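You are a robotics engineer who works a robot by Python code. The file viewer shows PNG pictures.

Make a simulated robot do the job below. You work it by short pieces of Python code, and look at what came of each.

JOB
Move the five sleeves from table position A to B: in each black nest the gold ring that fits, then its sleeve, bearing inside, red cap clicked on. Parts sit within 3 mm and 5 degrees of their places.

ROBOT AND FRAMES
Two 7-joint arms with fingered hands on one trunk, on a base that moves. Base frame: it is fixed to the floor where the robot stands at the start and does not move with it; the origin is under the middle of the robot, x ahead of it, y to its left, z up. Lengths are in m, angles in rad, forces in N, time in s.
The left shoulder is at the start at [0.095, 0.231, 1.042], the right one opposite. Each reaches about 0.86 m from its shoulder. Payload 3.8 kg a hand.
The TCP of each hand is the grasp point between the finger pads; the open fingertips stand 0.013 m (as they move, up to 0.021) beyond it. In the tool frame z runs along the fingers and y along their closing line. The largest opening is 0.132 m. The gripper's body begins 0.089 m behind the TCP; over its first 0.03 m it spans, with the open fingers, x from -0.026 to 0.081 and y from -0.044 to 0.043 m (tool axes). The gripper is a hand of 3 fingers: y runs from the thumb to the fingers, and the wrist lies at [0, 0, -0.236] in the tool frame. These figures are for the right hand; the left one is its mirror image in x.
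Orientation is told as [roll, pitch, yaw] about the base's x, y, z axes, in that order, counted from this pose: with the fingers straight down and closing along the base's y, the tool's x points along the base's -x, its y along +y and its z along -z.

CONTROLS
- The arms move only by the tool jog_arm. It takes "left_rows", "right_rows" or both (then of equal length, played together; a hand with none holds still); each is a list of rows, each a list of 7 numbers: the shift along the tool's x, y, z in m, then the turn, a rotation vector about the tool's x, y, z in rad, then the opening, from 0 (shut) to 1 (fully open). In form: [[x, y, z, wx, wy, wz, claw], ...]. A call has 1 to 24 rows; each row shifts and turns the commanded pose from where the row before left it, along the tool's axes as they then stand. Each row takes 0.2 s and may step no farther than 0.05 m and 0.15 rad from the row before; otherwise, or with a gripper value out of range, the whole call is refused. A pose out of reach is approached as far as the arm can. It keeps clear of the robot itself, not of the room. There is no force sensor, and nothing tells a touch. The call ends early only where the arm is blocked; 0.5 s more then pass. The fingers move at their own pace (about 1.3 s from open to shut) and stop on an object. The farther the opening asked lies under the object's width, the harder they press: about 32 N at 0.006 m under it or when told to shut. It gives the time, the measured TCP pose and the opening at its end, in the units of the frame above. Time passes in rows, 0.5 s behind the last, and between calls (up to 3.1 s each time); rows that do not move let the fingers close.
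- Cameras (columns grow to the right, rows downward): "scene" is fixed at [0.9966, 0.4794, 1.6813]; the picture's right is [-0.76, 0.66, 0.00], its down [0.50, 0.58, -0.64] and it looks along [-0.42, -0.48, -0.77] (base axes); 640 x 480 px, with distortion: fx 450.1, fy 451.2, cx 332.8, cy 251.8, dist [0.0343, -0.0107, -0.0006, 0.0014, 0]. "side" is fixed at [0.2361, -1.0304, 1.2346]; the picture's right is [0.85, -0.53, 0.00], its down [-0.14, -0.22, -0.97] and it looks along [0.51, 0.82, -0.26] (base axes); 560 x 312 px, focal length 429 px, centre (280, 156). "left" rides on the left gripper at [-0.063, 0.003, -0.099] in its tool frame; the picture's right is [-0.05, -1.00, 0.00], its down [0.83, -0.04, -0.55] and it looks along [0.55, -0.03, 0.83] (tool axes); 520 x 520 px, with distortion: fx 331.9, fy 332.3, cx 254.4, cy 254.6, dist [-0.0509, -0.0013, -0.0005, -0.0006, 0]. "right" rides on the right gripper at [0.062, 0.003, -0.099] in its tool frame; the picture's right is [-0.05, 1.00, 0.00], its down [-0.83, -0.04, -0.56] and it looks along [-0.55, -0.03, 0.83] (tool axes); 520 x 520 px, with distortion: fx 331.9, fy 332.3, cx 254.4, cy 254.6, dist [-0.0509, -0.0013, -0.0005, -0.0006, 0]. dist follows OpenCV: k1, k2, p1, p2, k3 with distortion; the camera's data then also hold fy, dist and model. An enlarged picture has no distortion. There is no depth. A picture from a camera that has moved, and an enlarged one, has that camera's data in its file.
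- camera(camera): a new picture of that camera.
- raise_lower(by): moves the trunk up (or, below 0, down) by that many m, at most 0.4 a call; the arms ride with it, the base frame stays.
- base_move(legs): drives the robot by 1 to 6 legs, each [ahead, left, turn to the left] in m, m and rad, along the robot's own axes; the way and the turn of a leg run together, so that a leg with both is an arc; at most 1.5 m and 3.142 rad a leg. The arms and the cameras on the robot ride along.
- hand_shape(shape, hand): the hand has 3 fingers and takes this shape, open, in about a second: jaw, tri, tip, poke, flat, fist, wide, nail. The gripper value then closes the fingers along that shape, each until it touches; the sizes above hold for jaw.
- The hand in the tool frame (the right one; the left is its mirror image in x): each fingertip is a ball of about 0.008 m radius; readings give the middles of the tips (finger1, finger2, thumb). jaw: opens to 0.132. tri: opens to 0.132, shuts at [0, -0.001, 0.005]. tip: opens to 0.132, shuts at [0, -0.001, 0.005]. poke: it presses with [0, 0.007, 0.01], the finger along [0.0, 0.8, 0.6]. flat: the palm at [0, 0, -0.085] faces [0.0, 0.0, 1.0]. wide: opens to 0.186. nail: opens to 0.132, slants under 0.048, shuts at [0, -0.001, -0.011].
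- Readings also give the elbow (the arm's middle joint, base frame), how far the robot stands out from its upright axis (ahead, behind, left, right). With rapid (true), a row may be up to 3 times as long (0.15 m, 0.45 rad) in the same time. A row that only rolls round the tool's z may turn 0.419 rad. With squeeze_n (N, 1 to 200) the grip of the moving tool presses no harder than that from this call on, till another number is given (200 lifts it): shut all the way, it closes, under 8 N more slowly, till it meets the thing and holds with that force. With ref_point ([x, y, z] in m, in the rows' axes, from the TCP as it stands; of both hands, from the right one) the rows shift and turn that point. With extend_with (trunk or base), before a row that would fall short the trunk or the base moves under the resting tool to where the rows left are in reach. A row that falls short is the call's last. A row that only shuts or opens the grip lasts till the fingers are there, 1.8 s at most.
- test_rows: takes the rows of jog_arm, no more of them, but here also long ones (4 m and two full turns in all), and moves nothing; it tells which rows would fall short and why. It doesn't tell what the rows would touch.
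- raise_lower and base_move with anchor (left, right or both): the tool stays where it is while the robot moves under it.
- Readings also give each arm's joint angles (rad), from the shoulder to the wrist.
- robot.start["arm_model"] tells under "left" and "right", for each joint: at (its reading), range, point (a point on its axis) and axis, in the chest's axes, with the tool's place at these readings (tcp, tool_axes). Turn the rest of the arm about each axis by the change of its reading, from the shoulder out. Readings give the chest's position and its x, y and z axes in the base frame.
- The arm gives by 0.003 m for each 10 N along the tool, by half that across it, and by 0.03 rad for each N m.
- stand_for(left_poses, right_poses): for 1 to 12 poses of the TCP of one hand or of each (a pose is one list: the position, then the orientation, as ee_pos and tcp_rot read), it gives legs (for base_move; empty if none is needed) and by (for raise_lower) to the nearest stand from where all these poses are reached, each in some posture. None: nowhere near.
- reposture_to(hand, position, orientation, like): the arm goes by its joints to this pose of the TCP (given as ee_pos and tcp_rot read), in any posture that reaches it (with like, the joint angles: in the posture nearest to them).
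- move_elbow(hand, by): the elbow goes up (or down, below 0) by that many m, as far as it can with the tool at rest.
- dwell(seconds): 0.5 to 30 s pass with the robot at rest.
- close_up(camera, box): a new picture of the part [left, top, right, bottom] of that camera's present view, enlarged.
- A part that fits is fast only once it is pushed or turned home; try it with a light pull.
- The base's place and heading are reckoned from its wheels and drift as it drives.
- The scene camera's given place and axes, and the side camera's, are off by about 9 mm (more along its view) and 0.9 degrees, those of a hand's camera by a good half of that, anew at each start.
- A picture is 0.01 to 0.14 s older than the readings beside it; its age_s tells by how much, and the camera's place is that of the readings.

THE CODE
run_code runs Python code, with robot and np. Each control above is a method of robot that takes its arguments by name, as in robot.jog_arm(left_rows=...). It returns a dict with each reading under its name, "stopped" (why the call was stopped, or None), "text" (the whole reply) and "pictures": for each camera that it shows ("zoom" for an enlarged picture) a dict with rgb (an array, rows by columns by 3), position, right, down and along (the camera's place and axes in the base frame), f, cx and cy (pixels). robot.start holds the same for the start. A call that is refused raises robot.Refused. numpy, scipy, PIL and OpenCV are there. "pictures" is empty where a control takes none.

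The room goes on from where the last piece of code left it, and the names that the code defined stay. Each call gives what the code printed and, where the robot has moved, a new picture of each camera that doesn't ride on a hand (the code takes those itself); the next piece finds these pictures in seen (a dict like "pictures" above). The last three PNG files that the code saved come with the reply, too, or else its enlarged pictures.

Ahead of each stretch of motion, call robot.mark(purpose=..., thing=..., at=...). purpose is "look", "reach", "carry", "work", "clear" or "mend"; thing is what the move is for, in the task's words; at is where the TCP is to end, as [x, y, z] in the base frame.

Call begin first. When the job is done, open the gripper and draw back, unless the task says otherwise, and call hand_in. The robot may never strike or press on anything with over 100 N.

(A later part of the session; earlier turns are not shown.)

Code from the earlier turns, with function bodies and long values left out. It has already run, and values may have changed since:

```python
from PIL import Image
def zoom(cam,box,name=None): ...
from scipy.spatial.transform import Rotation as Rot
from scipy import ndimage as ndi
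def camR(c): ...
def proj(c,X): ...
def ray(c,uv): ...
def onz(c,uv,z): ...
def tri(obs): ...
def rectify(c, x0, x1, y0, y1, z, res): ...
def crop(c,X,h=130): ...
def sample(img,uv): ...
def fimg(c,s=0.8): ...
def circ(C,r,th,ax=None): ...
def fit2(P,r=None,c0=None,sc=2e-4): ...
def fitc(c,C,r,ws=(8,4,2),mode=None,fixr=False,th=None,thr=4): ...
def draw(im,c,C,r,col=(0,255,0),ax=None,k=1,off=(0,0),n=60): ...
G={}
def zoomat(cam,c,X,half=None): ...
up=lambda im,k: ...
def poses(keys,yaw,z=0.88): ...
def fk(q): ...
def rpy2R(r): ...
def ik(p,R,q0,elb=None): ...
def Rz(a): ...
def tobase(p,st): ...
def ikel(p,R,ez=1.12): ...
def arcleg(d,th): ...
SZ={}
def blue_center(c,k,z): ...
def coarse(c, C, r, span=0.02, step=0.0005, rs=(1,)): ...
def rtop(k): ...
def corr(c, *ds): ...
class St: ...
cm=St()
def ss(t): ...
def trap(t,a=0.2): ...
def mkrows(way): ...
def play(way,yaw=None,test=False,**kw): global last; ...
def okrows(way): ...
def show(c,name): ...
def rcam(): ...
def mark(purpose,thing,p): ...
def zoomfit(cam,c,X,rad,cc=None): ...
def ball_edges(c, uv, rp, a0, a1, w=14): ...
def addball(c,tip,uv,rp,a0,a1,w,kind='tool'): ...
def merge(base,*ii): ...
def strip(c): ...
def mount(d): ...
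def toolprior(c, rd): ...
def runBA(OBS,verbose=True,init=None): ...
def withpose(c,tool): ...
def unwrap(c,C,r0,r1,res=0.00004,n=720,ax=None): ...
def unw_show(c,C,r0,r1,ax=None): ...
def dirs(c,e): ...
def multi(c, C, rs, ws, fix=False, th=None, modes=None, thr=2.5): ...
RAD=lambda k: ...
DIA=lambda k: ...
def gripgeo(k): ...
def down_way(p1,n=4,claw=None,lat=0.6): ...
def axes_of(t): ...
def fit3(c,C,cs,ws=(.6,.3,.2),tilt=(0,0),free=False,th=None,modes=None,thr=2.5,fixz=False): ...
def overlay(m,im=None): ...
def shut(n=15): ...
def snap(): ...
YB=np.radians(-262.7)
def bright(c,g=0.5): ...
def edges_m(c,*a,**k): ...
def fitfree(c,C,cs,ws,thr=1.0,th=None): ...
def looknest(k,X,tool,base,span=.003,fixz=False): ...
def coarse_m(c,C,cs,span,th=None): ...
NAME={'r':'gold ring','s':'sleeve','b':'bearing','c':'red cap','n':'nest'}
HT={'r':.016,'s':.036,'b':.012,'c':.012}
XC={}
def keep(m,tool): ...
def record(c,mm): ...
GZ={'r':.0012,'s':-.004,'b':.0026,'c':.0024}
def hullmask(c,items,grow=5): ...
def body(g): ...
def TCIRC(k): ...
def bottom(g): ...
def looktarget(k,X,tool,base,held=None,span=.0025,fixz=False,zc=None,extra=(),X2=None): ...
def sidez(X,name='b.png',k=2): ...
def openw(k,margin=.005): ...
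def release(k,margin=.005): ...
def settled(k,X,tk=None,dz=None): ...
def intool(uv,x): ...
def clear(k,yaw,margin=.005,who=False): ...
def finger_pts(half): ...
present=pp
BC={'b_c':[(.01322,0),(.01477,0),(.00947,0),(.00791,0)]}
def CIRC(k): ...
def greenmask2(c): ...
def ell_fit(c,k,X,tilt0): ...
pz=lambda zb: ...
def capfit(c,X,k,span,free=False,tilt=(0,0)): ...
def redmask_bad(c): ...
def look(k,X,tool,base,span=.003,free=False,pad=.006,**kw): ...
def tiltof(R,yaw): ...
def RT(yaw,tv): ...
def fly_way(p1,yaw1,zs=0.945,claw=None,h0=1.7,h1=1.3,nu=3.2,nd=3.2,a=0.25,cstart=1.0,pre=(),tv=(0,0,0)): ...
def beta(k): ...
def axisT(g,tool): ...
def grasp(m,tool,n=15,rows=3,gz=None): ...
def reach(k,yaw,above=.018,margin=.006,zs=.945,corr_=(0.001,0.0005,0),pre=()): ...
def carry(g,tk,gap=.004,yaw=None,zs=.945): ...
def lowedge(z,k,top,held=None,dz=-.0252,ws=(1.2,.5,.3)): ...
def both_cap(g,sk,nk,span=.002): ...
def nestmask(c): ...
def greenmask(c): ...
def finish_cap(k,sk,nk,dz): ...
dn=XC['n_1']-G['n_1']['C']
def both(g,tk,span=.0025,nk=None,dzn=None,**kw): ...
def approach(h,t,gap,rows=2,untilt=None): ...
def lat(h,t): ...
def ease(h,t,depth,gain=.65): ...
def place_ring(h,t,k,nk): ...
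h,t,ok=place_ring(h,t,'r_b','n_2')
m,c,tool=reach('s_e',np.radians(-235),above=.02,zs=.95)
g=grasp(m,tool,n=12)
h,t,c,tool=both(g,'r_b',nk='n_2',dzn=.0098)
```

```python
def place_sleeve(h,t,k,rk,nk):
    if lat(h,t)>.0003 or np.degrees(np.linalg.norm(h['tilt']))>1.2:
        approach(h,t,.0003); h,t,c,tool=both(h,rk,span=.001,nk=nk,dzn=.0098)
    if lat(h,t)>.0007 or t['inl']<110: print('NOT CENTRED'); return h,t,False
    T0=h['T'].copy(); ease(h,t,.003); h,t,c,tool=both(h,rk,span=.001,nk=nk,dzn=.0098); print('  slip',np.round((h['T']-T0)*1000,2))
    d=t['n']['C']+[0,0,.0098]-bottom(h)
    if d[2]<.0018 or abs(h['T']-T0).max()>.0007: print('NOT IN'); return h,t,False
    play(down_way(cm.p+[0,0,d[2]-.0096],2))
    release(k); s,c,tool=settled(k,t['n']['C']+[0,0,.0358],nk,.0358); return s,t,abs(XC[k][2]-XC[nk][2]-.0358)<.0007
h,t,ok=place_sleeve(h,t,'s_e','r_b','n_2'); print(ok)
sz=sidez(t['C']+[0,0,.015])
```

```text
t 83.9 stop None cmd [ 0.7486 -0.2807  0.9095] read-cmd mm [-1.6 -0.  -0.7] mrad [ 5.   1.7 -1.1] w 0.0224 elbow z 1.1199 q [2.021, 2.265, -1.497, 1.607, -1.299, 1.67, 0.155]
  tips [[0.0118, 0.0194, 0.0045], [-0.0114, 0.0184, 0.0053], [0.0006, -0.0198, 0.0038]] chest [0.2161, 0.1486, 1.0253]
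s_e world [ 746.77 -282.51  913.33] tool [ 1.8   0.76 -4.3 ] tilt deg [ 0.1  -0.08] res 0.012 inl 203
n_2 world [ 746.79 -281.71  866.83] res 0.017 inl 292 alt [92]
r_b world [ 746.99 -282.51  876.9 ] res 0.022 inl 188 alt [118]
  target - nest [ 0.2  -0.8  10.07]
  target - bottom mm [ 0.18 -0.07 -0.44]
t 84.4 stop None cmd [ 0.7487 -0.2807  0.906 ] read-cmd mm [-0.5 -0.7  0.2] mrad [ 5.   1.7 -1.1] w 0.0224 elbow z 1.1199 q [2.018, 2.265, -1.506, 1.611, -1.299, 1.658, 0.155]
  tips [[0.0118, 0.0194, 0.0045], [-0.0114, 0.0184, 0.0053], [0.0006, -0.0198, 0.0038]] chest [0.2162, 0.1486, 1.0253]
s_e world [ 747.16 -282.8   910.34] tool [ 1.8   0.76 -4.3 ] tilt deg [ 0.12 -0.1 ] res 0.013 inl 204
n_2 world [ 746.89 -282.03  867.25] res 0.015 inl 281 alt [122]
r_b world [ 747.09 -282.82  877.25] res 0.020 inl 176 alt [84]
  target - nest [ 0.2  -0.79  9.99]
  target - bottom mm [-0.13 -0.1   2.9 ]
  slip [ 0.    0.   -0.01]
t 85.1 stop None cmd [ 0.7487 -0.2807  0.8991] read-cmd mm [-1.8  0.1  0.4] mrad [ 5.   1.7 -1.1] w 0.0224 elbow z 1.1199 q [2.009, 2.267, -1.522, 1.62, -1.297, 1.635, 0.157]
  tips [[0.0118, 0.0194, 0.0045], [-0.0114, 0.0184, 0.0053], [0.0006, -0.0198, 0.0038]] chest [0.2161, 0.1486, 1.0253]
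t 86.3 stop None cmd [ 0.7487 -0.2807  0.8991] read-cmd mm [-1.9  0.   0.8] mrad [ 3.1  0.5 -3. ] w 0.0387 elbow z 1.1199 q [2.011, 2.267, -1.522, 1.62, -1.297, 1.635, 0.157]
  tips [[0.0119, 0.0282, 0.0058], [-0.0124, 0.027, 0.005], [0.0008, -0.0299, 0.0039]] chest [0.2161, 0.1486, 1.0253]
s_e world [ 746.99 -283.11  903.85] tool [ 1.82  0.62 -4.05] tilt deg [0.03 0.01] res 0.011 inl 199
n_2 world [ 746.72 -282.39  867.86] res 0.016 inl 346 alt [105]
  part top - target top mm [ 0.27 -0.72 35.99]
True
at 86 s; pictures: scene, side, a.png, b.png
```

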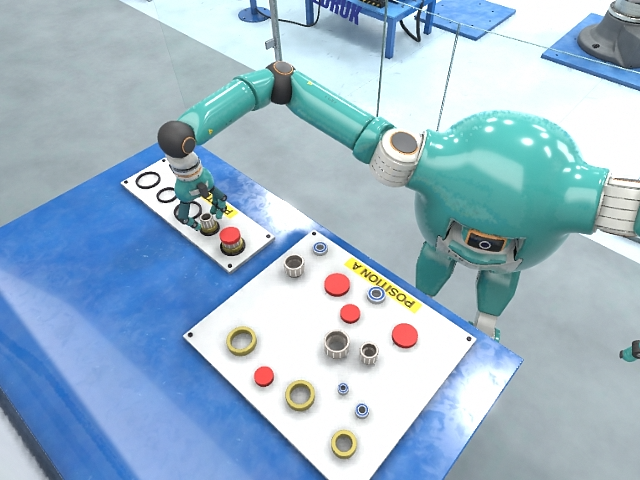

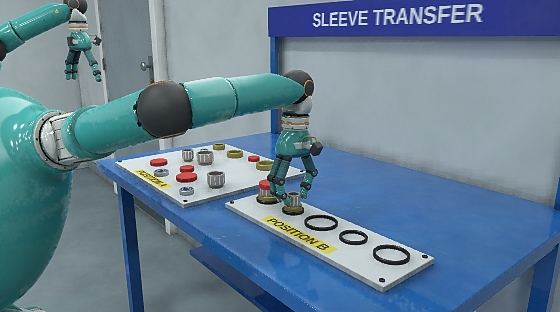

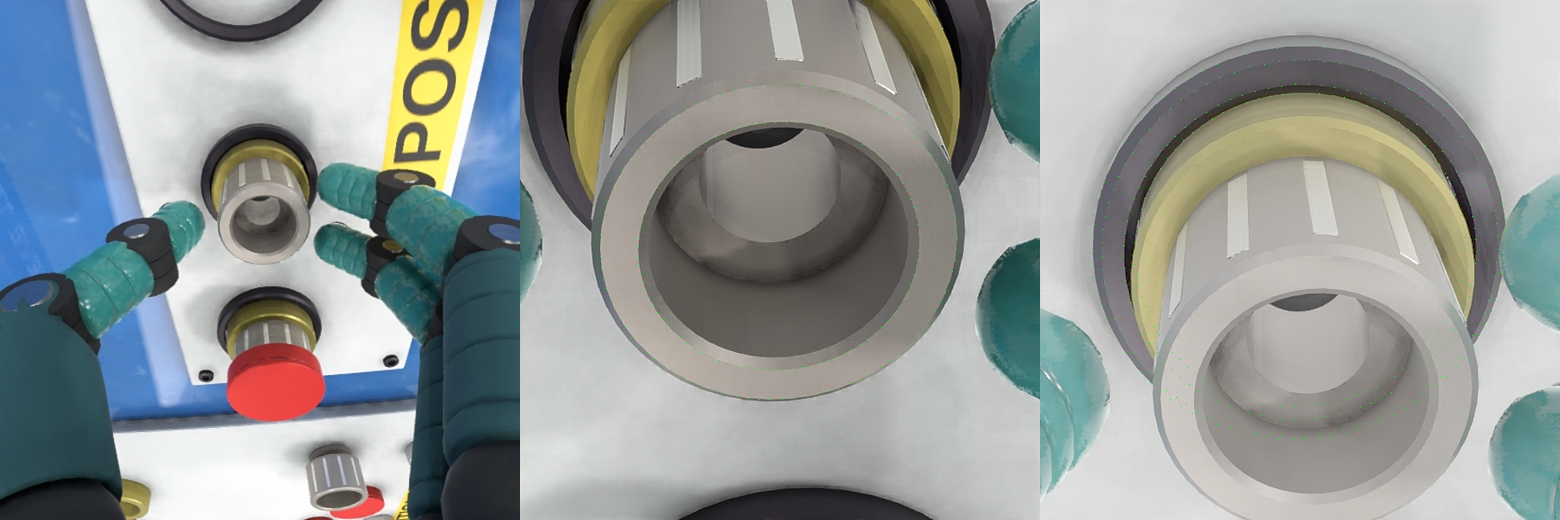

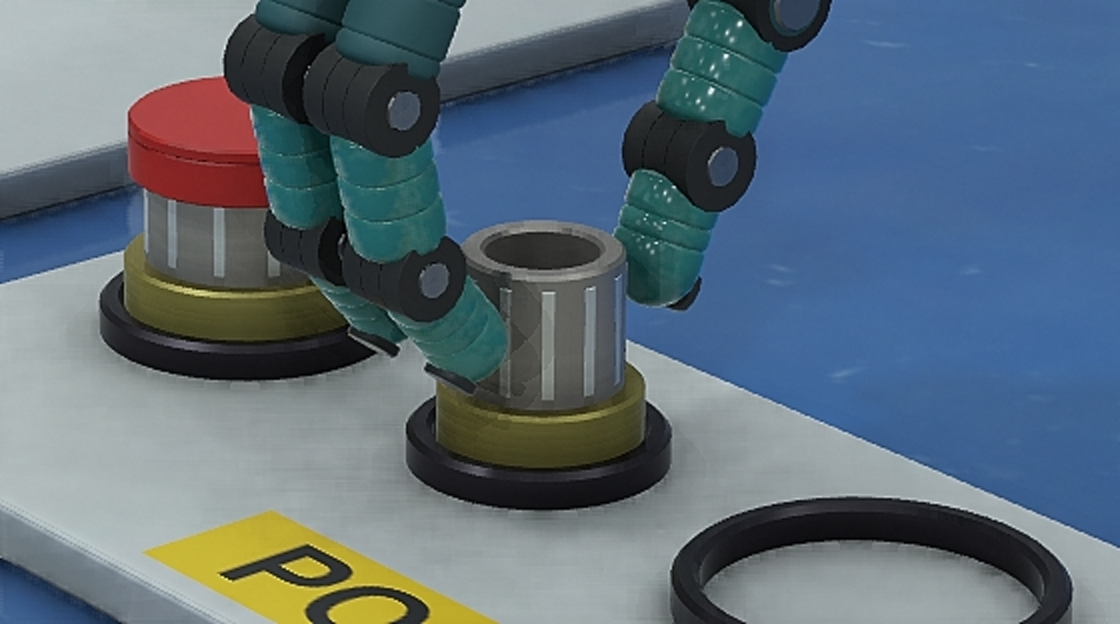

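```python
m,c,tool=reach('b_d',YB,margin=.006,zs=.95)
def calib_b(m):
    k=m['k']; r1=CIRC(k)[0][0]; R=.01038+SZ[k]*.0025; cz=m['c']
    im,rr=unwrap(cz,m['C'],.002,R+.001); pr=np.median(im.astype(float),axis=1); gR=np.gradient(ndi.gaussian_filter1d(pr[:,0],2))
    i2=np.argmin(np.where(rr<r1-.001,gR,0)); i3=np.argmax(np.where(rr<rr[i2]-.0005,gR,0))
    C,rs=fitfree(cz,m['C'],[(r1,0),(R-.0006,0),(rr[i2],0),(rr[i3],0)],(.3,.2,.2),thr=4)
    BC[k]=[(r_,0) for r_ in rs]
calib_b(m)
```

```text
t 90.3 stop None cmd [0.7694 0.2435 0.8949] read-cmd mm [-1.1 -0.5 -2.4] mrad [-0.2  1.6 -4.2] w 0.0308 elbow z 1.0962 q [2.149, 1.049, -1.318, 1.421, -1.358, 1.686, 1.22]
  tips [[0.0126, 0.0239, 0.0048], [-0.0116, 0.0244, 0.0063], [0.0008, -0.0249, 0.0042]] chest [0.2161, 0.1486, 1.0254]
b_d world [769.19 242.17 873.9 ] tool [ 0.18 -1.04 18.55] tilt deg [0. 0.] res 0.002 inl 120
  map err [ 0.76 -0.8   0.19] cmd-frame err [1.29 0.33 2.62]
[769.19 242.17 873.9 ] [8.93 9.79 6.3  5.44] res 0.002 [240, 174, 240, 231]
at 90 s; pictures: scene, side, a.png
```

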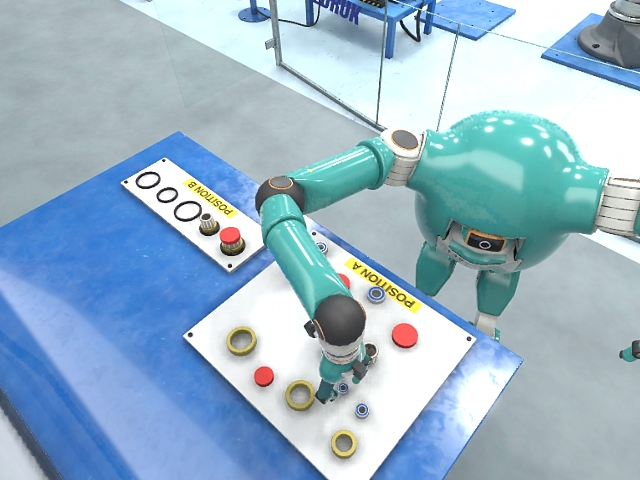

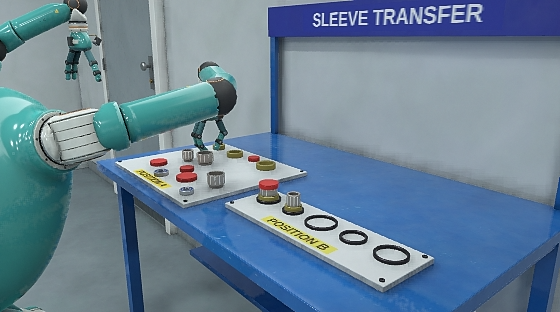

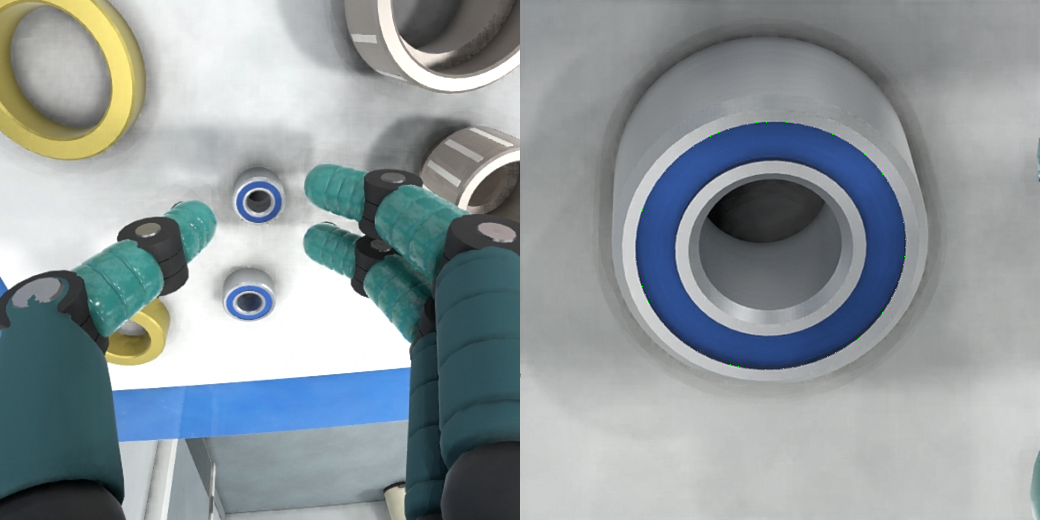

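```python
def grasp(m,tool,n=15,rows=3,gz=None,xy=(0.0004,0.0),check=False):
    k=m['k']; gz=GZ[k[0]] if gz is None else gz; Tg=np.array([xy[0],xy[1],gz])
    R1=RT(cm.yaw,[beta(k),0,0]); p1=cm.p+tool[1]@m['T']-R1@Tg
    mark('reach',NAME[k[0]],p1)
    way=[(p,R1,cl) for p,_,cl in down_way(p1,rows)]
    if check:
        play(way); c,tool=snap(); m=look(k,tool[0]+tool[1]@Tg,tool,c,span=.0025); e=m['T']-Tg; way=[]
        if abs(e[2])>.0005 or np.linalg.norm(e[:2])>.002: way=[(cm.p+tool[1]@e*.8,R1,cm.claw)]*2
    else: way+=[way[-1]]
    way+=[(way[-1][0] if way else cm.p.copy(),R1,0.0)]
    play(way,squeeze_n=n); present.discard(k)
    c,tool=snap(); g=axisT(look(k,tool[0]+tool[1]@Tg,tool,c,free=True,span=.003),tool)
    Image.fromarray(np.hstack([c['rgb'],overlay(g)])).save('a.png'); return g
g=grasp(m,tool,n=6,xy=(.0006,.0015),check=True)
```

```text
t 91.2 stop None cmd [0.7713 0.2441 0.8795] read-cmd mm [-1.9 -0.8  0.3] mrad [-0.2  1.6 -4.2] w 0.0308 elbow z 1.0869 q [2.124, 1.045, -1.323, 1.424, -1.372, 1.663, 1.218]
  tips [[0.0126, 0.0239, 0.0048], [-0.0116, 0.0244, 0.0063], [0.0008, -0.0249, 0.0042]] chest [0.2161, 0.1486, 1.0254]
b_d world [768.37 242.88 874.22] tool [0.77 1.37 4.69] tilt deg [0. 0.] res 0.009 inl 385
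t 92.9 stop None cmd [0.7713 0.244  0.8783] read-cmd mm [ 0.5 -0.1 -1. ] mrad [-0.2  1.6 -4.2] w 0.012 elbow z 1.0869 q [2.124, 1.045, -1.323, 1.426, -1.374, 1.662, 1.218]
  tips [[0.0122, 0.014, 0.0049], [-0.0121, 0.0128, 0.005], [0.0008, -0.0151, 0.0035]] chest [0.2161, 0.1486, 1.0254]
b_d world [770.12 242.75 873.91] tool [0.76 1.12 3.12] tilt deg [1.01 0.1 ] res 0.008 inl 348
at 93 s; pictures: scene, side, a.png
```

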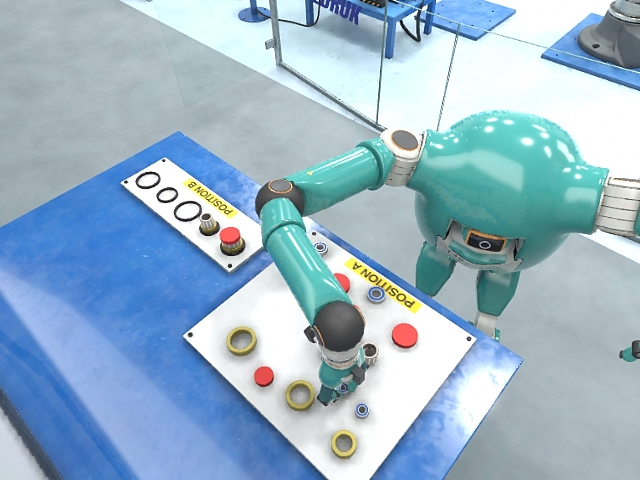

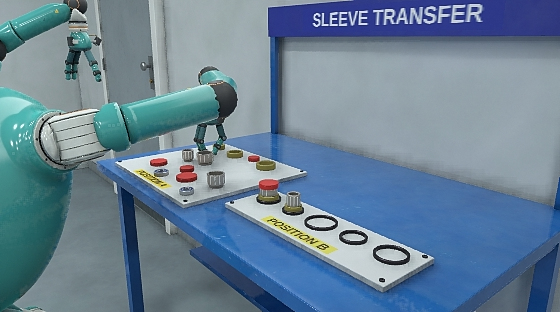

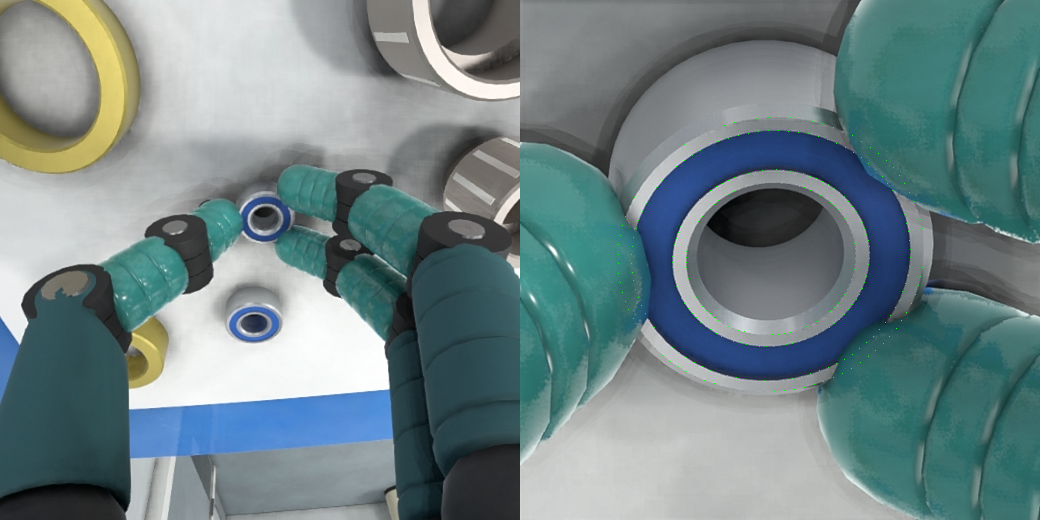

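```python
carry(g,'s_e',gap=.004,zs=.95)
h,t,c,tool=both(g,'s_e',nk='n_2',dzn=.0359)
sz=sidez(t['C'])
```

```text
t 96.9 stop None cmd [ 0.7496 -0.2815  0.9223] read-cmd mm [1.2 0.9 1.6] mrad [-1.8 -0.  -1.6] w 0.012 elbow z 1.1189 q [2.014, 2.253, -1.45, 1.581, -1.3, 1.717, 0.152]
  tips [[0.0122, 0.014, 0.0049], [-0.0117, 0.0121, 0.0048], [0.0008, -0.0151, 0.0035]] chest [0.2163, 0.1486, 1.0245]
b_d world [ 748.92 -282.19  920.96] tool [0.71 0.97 3.03] tilt deg [-0.69  0.17] res 0.009 inl 361
n_2 world [ 747.67 -281.9   867.66] res 0.015 inl 314 alt [99]
s_e world [ 747.97 -282.58  903.66] res 0.011 inl 252 alt [84]
  target - nest [ 0.3  -0.68 36.  ]
  target - bottom mm [-0.92 -0.24 -5.3 ]
at 97 s; pictures: scene, side, a.png, b.png
```

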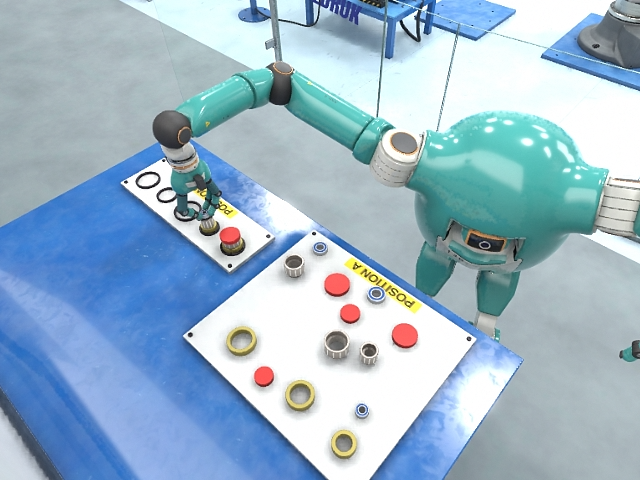

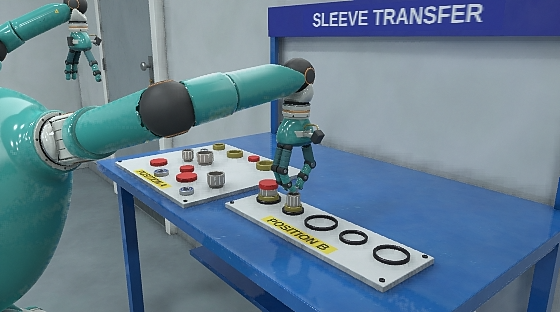

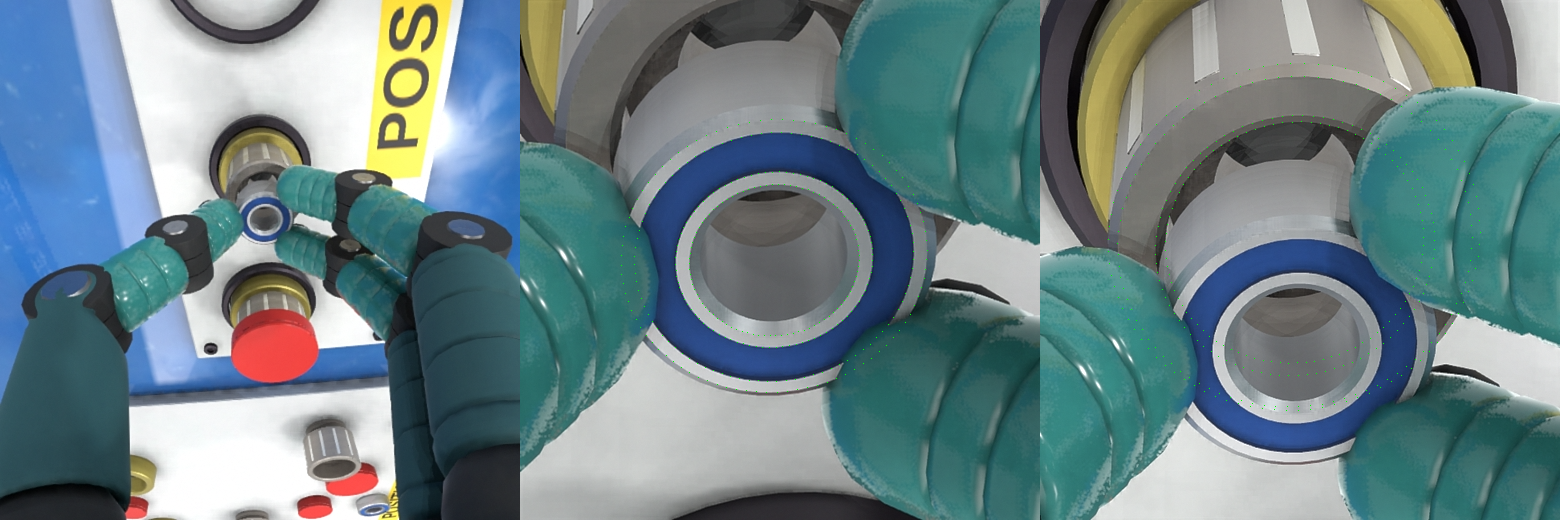

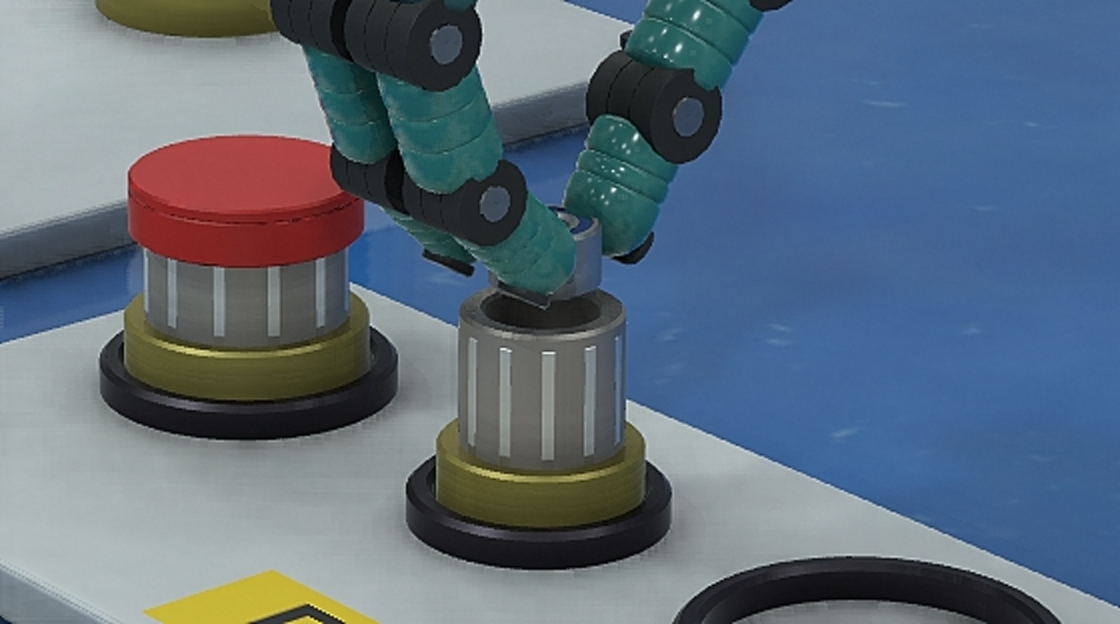

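```python
def place_bearing(h,t,k,sk,nk):
    approach(h,t,.0003,untilt=np.degrees(np.linalg.norm(h['tilt']))>.6); h,t,c,tool=both(h,sk,span=.001,nk=nk,dzn=.0359)
    for i in range(2):
        d=t['C']-bottom(h)
        if t['inl']<130 or abs((t['C']-t['n']['C'])[2]-.0359)>.0005: print('POOR FIT'); return h,t,False
        if lat(h,t)<.00025 and d[2]>-.0003: break
        dep=.0005 if lat(h,t)<.0005 else -.0002
        ease(h,t,max(dep,d[2])); h,t,c,tool=both(h,sk,span=.001,nk=nk,dzn=.0359)
        if lat(h,t)<.0004 and (t['C']-bottom(h))[2]>-.0004: break
    else: print('NOT CENTRED'); return h,t,False
    release(k,.004); c,tool=snap(); X=tool[0]+XC[sk]-cm.p
    t=look(sk,X,tool,c,free=True,span=.002); keep(t,tool); b=look(k,t['C']-[0,0,.0012],tool,c,free=True,span=.001)
    d=b['C']-t['C']; print('bearing top - sleeve top',np.round(d*1000,2))
    Image.fromarray(np.hstack([c['rgb'],overlay(b),overlay(t)])).save('a.png')
    return b,t,(b['inl']>200 and -.0018<d[2]<-.0005 and np.degrees(np.linalg.norm(b['tilt']))<1.5)
h,t,ok=place_bearing(h,t,'b_d','s_e','n_2'); print(ok)
sz=sidez(t['C'])
```

```text
t 97.7 stop None cmd [ 0.7488 -0.2819  0.9173] read-cmd mm [-1.   0.4  1.2] mrad [ 1.3  1.9 -0.6] w 0.0119 elbow z 1.1196 q [2.012, 2.264, -1.468, 1.587, -1.286, 1.693, 0.143]
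  tips [[0.0122, 0.014, 0.0049], [-0.0117, 0.0121, 0.0048], [0.0004, -0.0141, 0.0044]] chest [0.2163, 0.1487, 1.0245]
b_d world [ 746.33 -282.49  915.23] tool [0.74 1.31 3.  ] tilt deg [-0.48 -1.74] res 0.008 inl 347
n_2 world [ 746.98 -281.94  867.43] res 0.016 inl 307 alt [95]
s_e world [ 746.92 -282.39  903.28] res 0.012 inl 218 alt [87]
  target - nest [-0.06 -0.45 35.85]
  target - bottom mm [0.22 0.2  0.04]
t 98.3 stop None cmd [ 0.749  -0.2818  0.9169] read-cmd mm [-1.3  0.4  1.8] mrad [ 1.3  1.9 -0.6] w 0.012 elbow z 1.1196 q [2.012, 2.264, -1.468, 1.587, -1.286, 1.695, 0.143]
  tips [[0.0122, 0.014, 0.0049], [-0.0117, 0.0121, 0.0048], [0.0004, -0.0141, 0.0044]] chest [0.2162, 0.1487, 1.0245]
b_d world [ 746.28 -282.46  915.25] tool [0.76 1.37 3.04] tilt deg [-0.51 -2.41] res 0.009 inl 337
n_2 world [ 746.97 -281.92  867.51] res 0.015 inl 308 alt [102]
s_e world [ 746.95 -282.35  903.37] res 0.015 inl 217 alt [82]
  target - nest [-0.02 -0.43 35.86]
  target - bottom mm [0.16 0.22 0.11]
t 99.5 stop None cmd [ 0.749  -0.2818  0.9169] read-cmd mm [-0.1 -0.3  0.3] mrad [ 1.3  1.9 -0.6] w 0.0278 elbow z 1.1196 q [2.012, 2.264, -1.47, 1.588, -1.286, 1.691, 0.143]
  tips [[0.0119, 0.0212, 0.0057], [-0.0123, 0.0227, 0.0047], [-0.0002, -0.0224, 0.003]] chest [0.2162, 0.1487, 1.0245]
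s_e world [ 747.92 -283.09  902.97] tool [ 0.91  0.13 13.6 ] tilt deg [-0.01  0.08] res 0.013 inl 203
b_d world [ 748.08 -283.54  901.76] tool [ 1.37 -0.02 14.81] tilt deg [0.06 0.04] res 0.008 inl 480
bearing top - sleeve top [ 0.16 -0.45 -1.21]
True
at 100 s; pictures: scene, side, a.png, b.png
```

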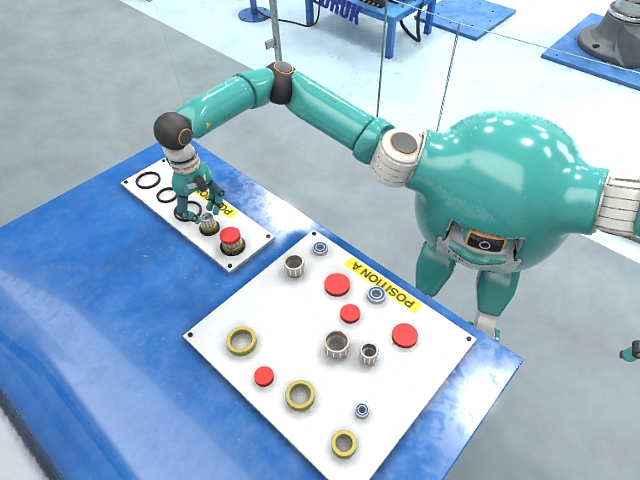

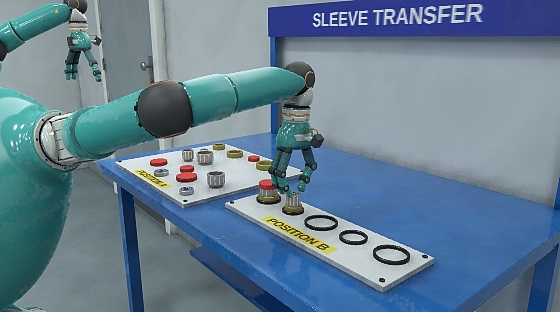

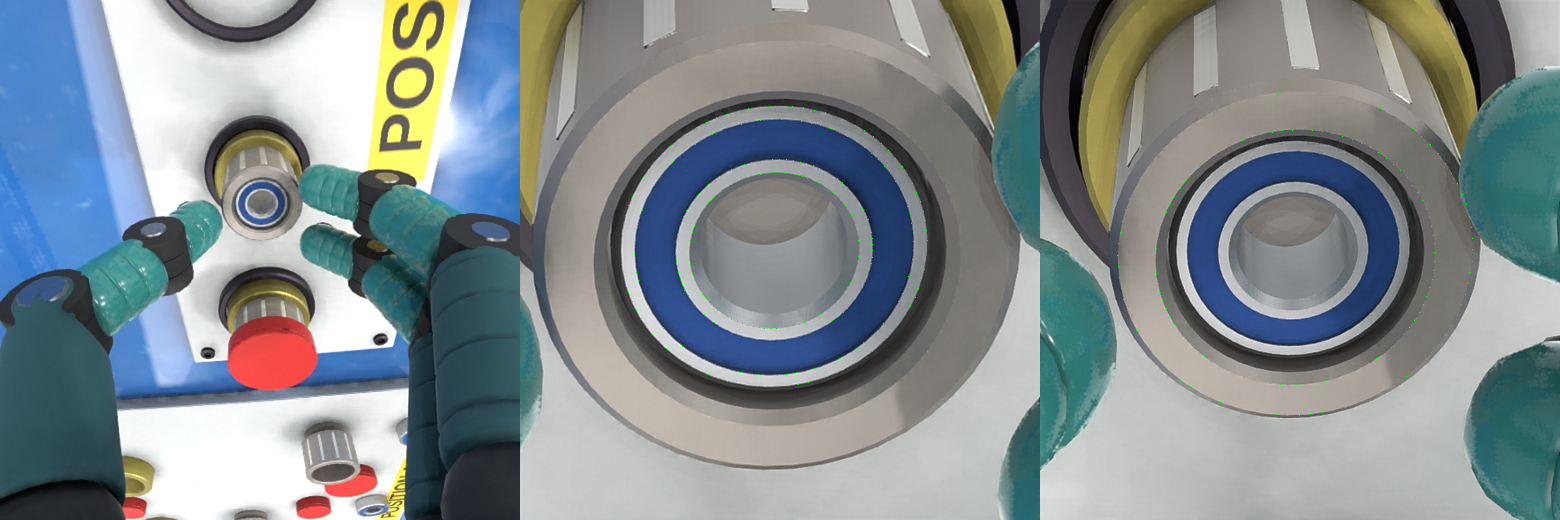

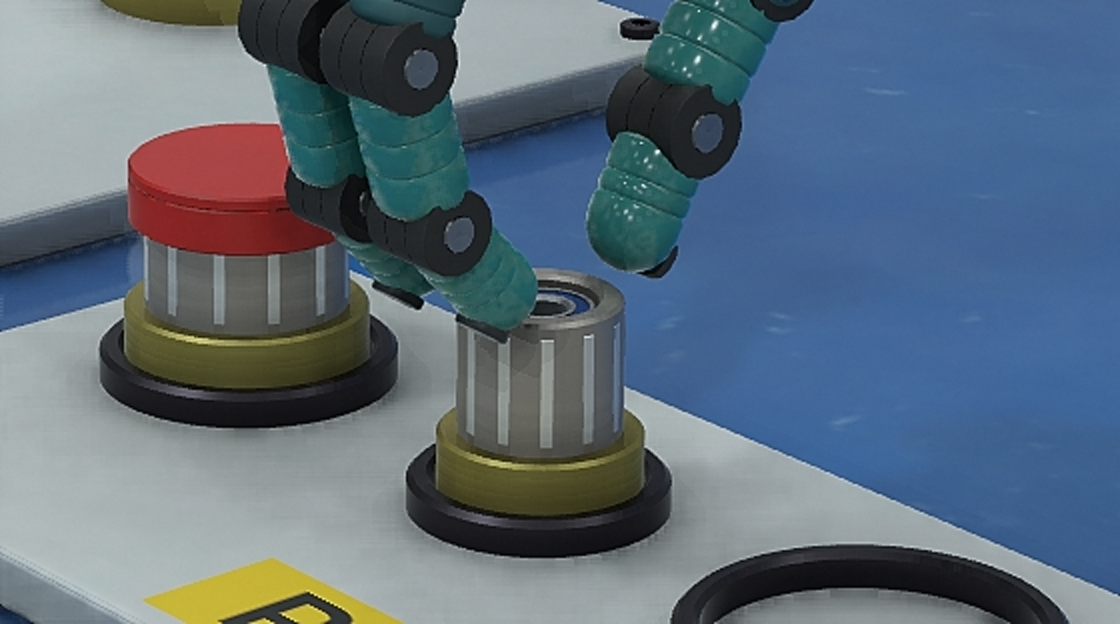

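```python
m,c,tool=reach('c_e',YB,zs=.95)
assert m['inl']>150
g=grasp(m,tool,n=20,check=True)
assert g['inl']>130 and np.degrees(np.linalg.norm(g['tilt']))<2.5
carry(g,'s_e',gap=.004,zs=.95)
h,t,c,tool=both_cap(g,'s_e','n_2')
sz=sidez(t['C'])
```

```text
t 103.0 stop None cmd [0.868  0.1263 0.894 ] read-cmd mm [-0.4  0.2  0.2] mrad [-2.8 -1.8 -0.2] w 0.0473 elbow z 1.0892 q [2.086, 1.227, -1.307, 1.22, -1.41, 1.716, 0.831]
  tips [[0.0125, 0.0307, 0.005], [-0.0116, 0.0302, 0.0048], [0.0002, -0.0331, 0.0039]] chest [0.2162, 0.1517, 1.0229]
c_e world [868.   125.77 874.53] tool [ 0.92 -1.21 19.27] tilt deg [0. 0.] res 0.013 inl 250
  map err [ 1.02 -0.05  1.14] cmd-frame err [ 1.85 -0.35  1.31]
t 103.9 stop None cmd [0.8688 0.1259 0.8773] read-cmd mm [-1.  -0.4  0.3] mrad [-0.9 -0.6 -0.2] w 0.0473 elbow z 1.0806 q [2.056, 1.227, -1.309, 1.23, -1.417, 1.686, 0.831]
  tips [[0.0125, 0.0307, 0.005], [-0.0116, 0.0302, 0.0048], [0.0002, -0.0331, 0.0039]] chest [0.2162, 0.1517, 1.0229]
c_e world [867.27 125.29 873.99] tool [0.5  0.22 3.75] tilt deg [0. 0.] res 0.018 inl 248
t 105.7 stop None cmd [0.8687 0.1258 0.8764] read-cmd mm [-0.1  1.2  0.3] mrad [-0.9 -0.6 -0.2] w 0.0299 elbow z 1.0806 q [2.054, 1.229, -1.309, 1.23, -1.417, 1.684, 0.831]
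  tips [[0.012, 0.0228, 0.0045], [-0.0119, 0.0222, 0.0051], [0.0003, -0.0231, 0.0033]] chest [0.2162, 0.1517, 1.0229]
c_e world [867.6  125.34 874.39] tool [1.05 0.88 2.51] tilt deg [ 0.75 -1.79] res 0.014 inl 193
t 109.1 stop None cmd [ 0.7493 -0.2816  0.9217] read-cmd mm [-0.5  0.2  2.3] mrad [-2.8 -1.5 -2.5] w 0.0296 elbow z 1.1215 q [1.997, 2.248, -1.443, 1.566, -1.286, 1.724, 0.14]
  tips [[0.012, 0.0228, 0.0045], [-0.0117, 0.0209, 0.0047], [0.0006, -0.0221, 0.0038]] chest [0.2156, 0.1501, 1.0248]
c_e world [ 747.86 -283.54  920.47] tool [1.19 0.84 2.85] tilt deg [ 0.09 -0.51] res 0.016 inl 194
n_2 world [ 747.74 -282.09  866.49] res 0.015 inl 320 alt [155]
s_e - nest [-0.01 -0.7  35.8 ] res 0.006 inl 120
  target - bottom mm [-0.24  0.74 -6.18]
at 109 s; pictures: scene, side, a.png, b.png
```

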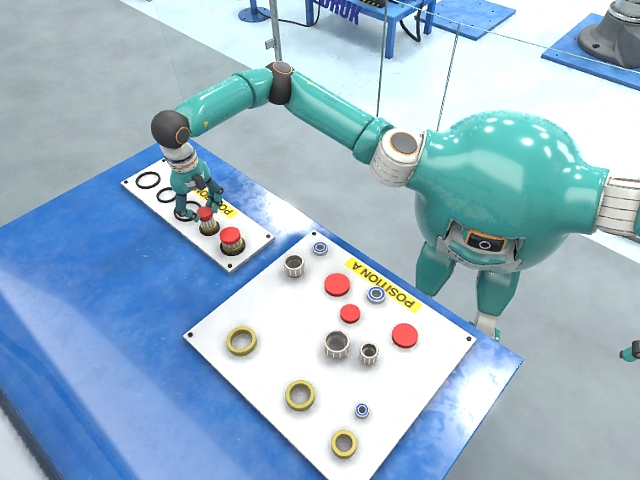

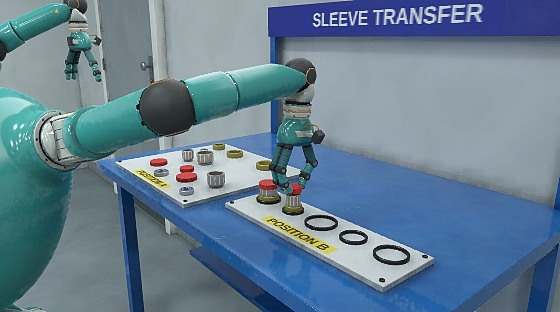

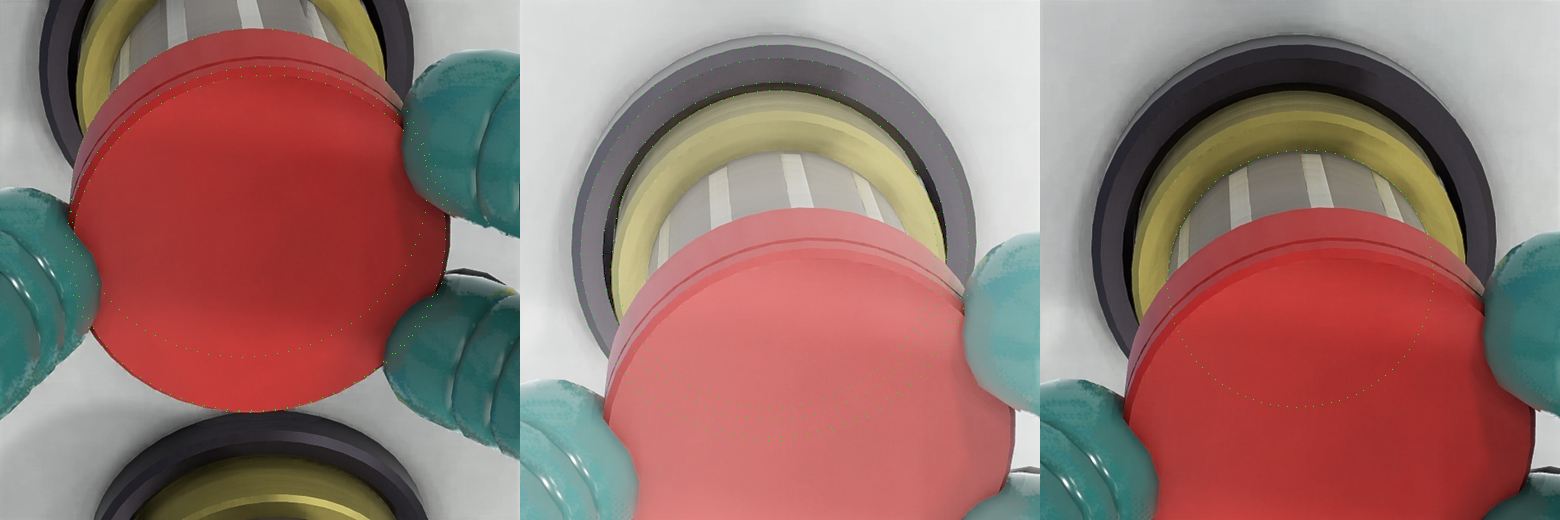

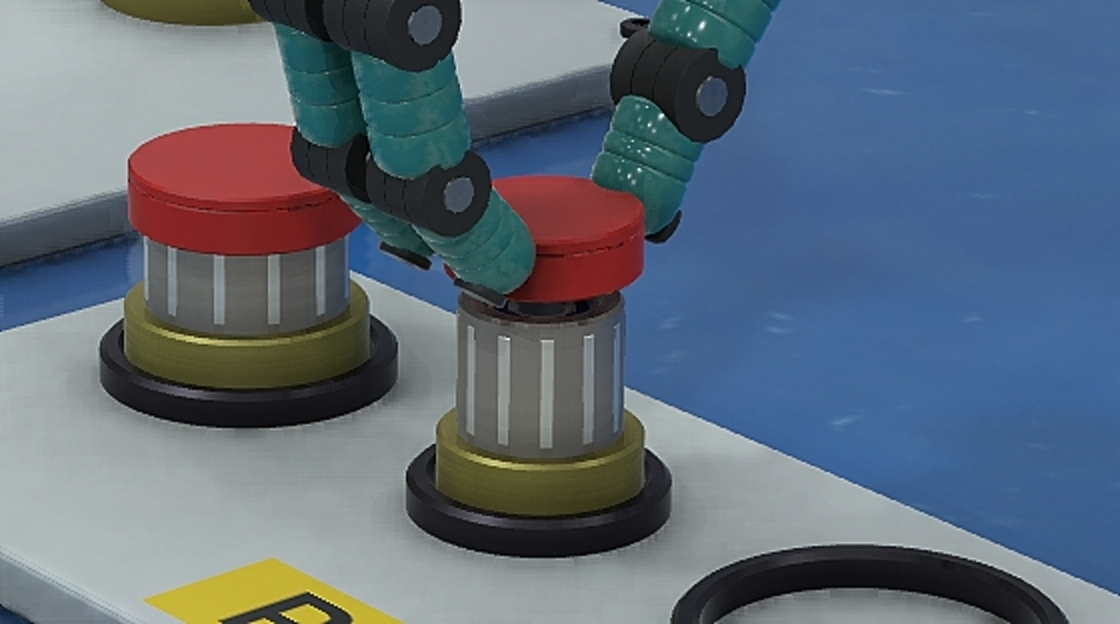

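```python
_approach=approach
def approach(h,t,gap,rows=2,untilt=None):
    g0=(bottom(h)-t['C'])[2]
    return _approach(h,t,gap+max(0,g0-.004)*.5,rows,untilt)
def place_cap(h,t,k,sk,nk):
    if lat(h,t)>.0003 or np.degrees(np.linalg.norm(h['tilt']))>1:
        approach(h,t,.0004); h,t,c,tool=both_cap(h,sk,nk,span=.001)
    if lat(h,t)>.0007 or h['inl']<130 or t['n']['inl']<200: print('NOT CENTRED'); return h,t,False
    T0=h['T'].copy(); ease(h,t,.0035); h,t,c,tool=both_cap(h,sk,nk,span=.001); print('  slip',np.round((h['T']-T0)*1000,2))
    d=t['C']-bottom(h)
    if d[2]<.002 or np.degrees(np.linalg.norm(h['tilt']))>2: print('NOT ON'); return h,t,False
    XC[sk]=cm.p+tool[1]@t['T']
    ps=cm.p+[0,0,d[2]-.009]; mark('work','red cap',ps)
    play([(ps+[0,0,z],cm.R,0.0) for z in (.002,-.001,-.004,-.0068)])
    h,t,c,tool=both_cap(h,sk,nk,span=.001); print('  pressed: cap top - nest top',np.round((h['C']-t['n']['C'])*1000,2)); sidez(t['C'],'c.png')
    mark('work','red cap',ps+[0,0,.004])
    play([(ps+[0,0,z],cm.R,0.0) for z in (-.002,.002,.0042)])
    h,t,c,tool=both_cap(h,sk,nk,span=.001); print('  pulled: cap top - nest top',np.round((h['C']-t['n']['C'])*1000,2)); sidez(t['C'],'b.png')
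    return h,t,True
h,t,ok=place_cap(h,t,'c_e','s_e','n_2'); print(ok)
```

```text
t 109.8 stop None cmd [ 0.7491 -0.2811  0.917 ] read-cmd mm [-1.7 -0.3  0.4] mrad [-2.8 -1.5 -2.5] w 0.0296 elbow z 1.1247 q [1.991, 2.251, -1.456, 1.576, -1.285, 1.707, 0.143]
  tips [[0.012, 0.0228, 0.0045], [-0.0117, 0.0209, 0.0047], [0.0006, -0.0221, 0.0038]] chest [0.2157, 0.1501, 1.0248]
c_e world [ 746.57 -282.76  915.08] tool [1.19 0.84 2.86] tilt deg [ 0.16 -0.46] res 0.015 inl 197
n_2 world [ 746.96 -281.87  866.59] res 0.016 inl 327 alt [97]
s_e - nest [-0.02 -0.71 35.8 ] res 0.002 inl 119
  target - bottom mm [ 0.27  0.15 -0.69]
t 111.0 stop None cmd [ 0.7493 -0.281   0.9129] read-cmd mm [-1.3 -0.4  1.5] mrad [-2.8 -1.5 -2.5] w 0.0297 elbow z 1.1247 q [1.988, 2.25, -1.464, 1.58, -1.283, 1.693, 0.143]
  tips [[0.0118, 0.0218, 0.0051], [-0.0117, 0.0209, 0.0047], [0.0001, -0.0226, 0.0028]] chest [0.2156, 0.1501, 1.0248]
c_e world [ 747.55 -282.9   911.57] tool [1.17 0.63 2.85] tilt deg [-0.18 -0.28] res 0.013 inl 191
n_2 world [ 747.11 -282.53  866.9 ] res 0.017 inl 315 alt [130]
s_e - nest [ 0.17 -0.5  35.8 ] res 0.025 inl 110
  target - bottom mm [-0.33 -0.09  3.13]
  slip [-0.02 -0.21 -0.01]
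t 112.0 stop None cmd [ 0.7493 -0.281   0.9002] read-cmd mm [-2.2 -1.2  7.7] mrad [-3.2 -6.6 -3.4] w 0.0298 elbow z 1.125 q [1.976, 2.257, -1.482, 1.593, -1.278, 1.658, 0.145]
  tips [[0.0118, 0.0218, 0.0051], [-0.0122, 0.0208, 0.0041], [0.0001, -0.0226, 0.0028]] chest [0.2153, 0.1507, 1.0262]
c_e world [ 747.18 -283.41  907.1 ] tool [1.77 0.16 0.33] tilt deg [ 0.12 -0.03] res 0.013 inl 188
n_2 world [ 747.04 -282.83  867.64] res 0.017 inl 304 alt [137]
s_e - nest [ 0.1  -0.46 35.8 ] res 0.003 inl 85
  target - bottom mm [-0.05  0.1   8.34]
  pressed: cap top - nest top [ 0.14 -0.58 39.46]
t 113.0 stop None cmd [ 0.7493 -0.281   0.9112] read-cmd mm [-1.6  0.5  1.3] mrad [-3.9 -0.6 -1.5] w 0.0295 elbow z 1.1275 q [1.972, 2.253, -1.464, 1.588, -1.276, 1.679, 0.145]
  tips [[0.0118, 0.0218, 0.0051], [-0.012, 0.0199, 0.0046], [-0.0006, -0.0227, 0.004]] chest [0.217, 0.1501, 1.0246]
c_e world [ 746.97 -282.54  909.79] tool [1.54 0.25 2.37] tilt deg [-0.45 -1.46] res 0.019 inl 194
n_2 world [ 746.84 -282.49  867.9 ] res 0.014 inl 342 alt [126]
s_e - nest [ 0.61  0.46 35.8 ] res 0.037 inl 72
  target - bottom mm [0.17 0.6  5.91]
  pulled: cap top - nest top [ 0.13 -0.05 41.88]
True
at 113 s; pictures: scene, side, c.png, a.png, b.png
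```

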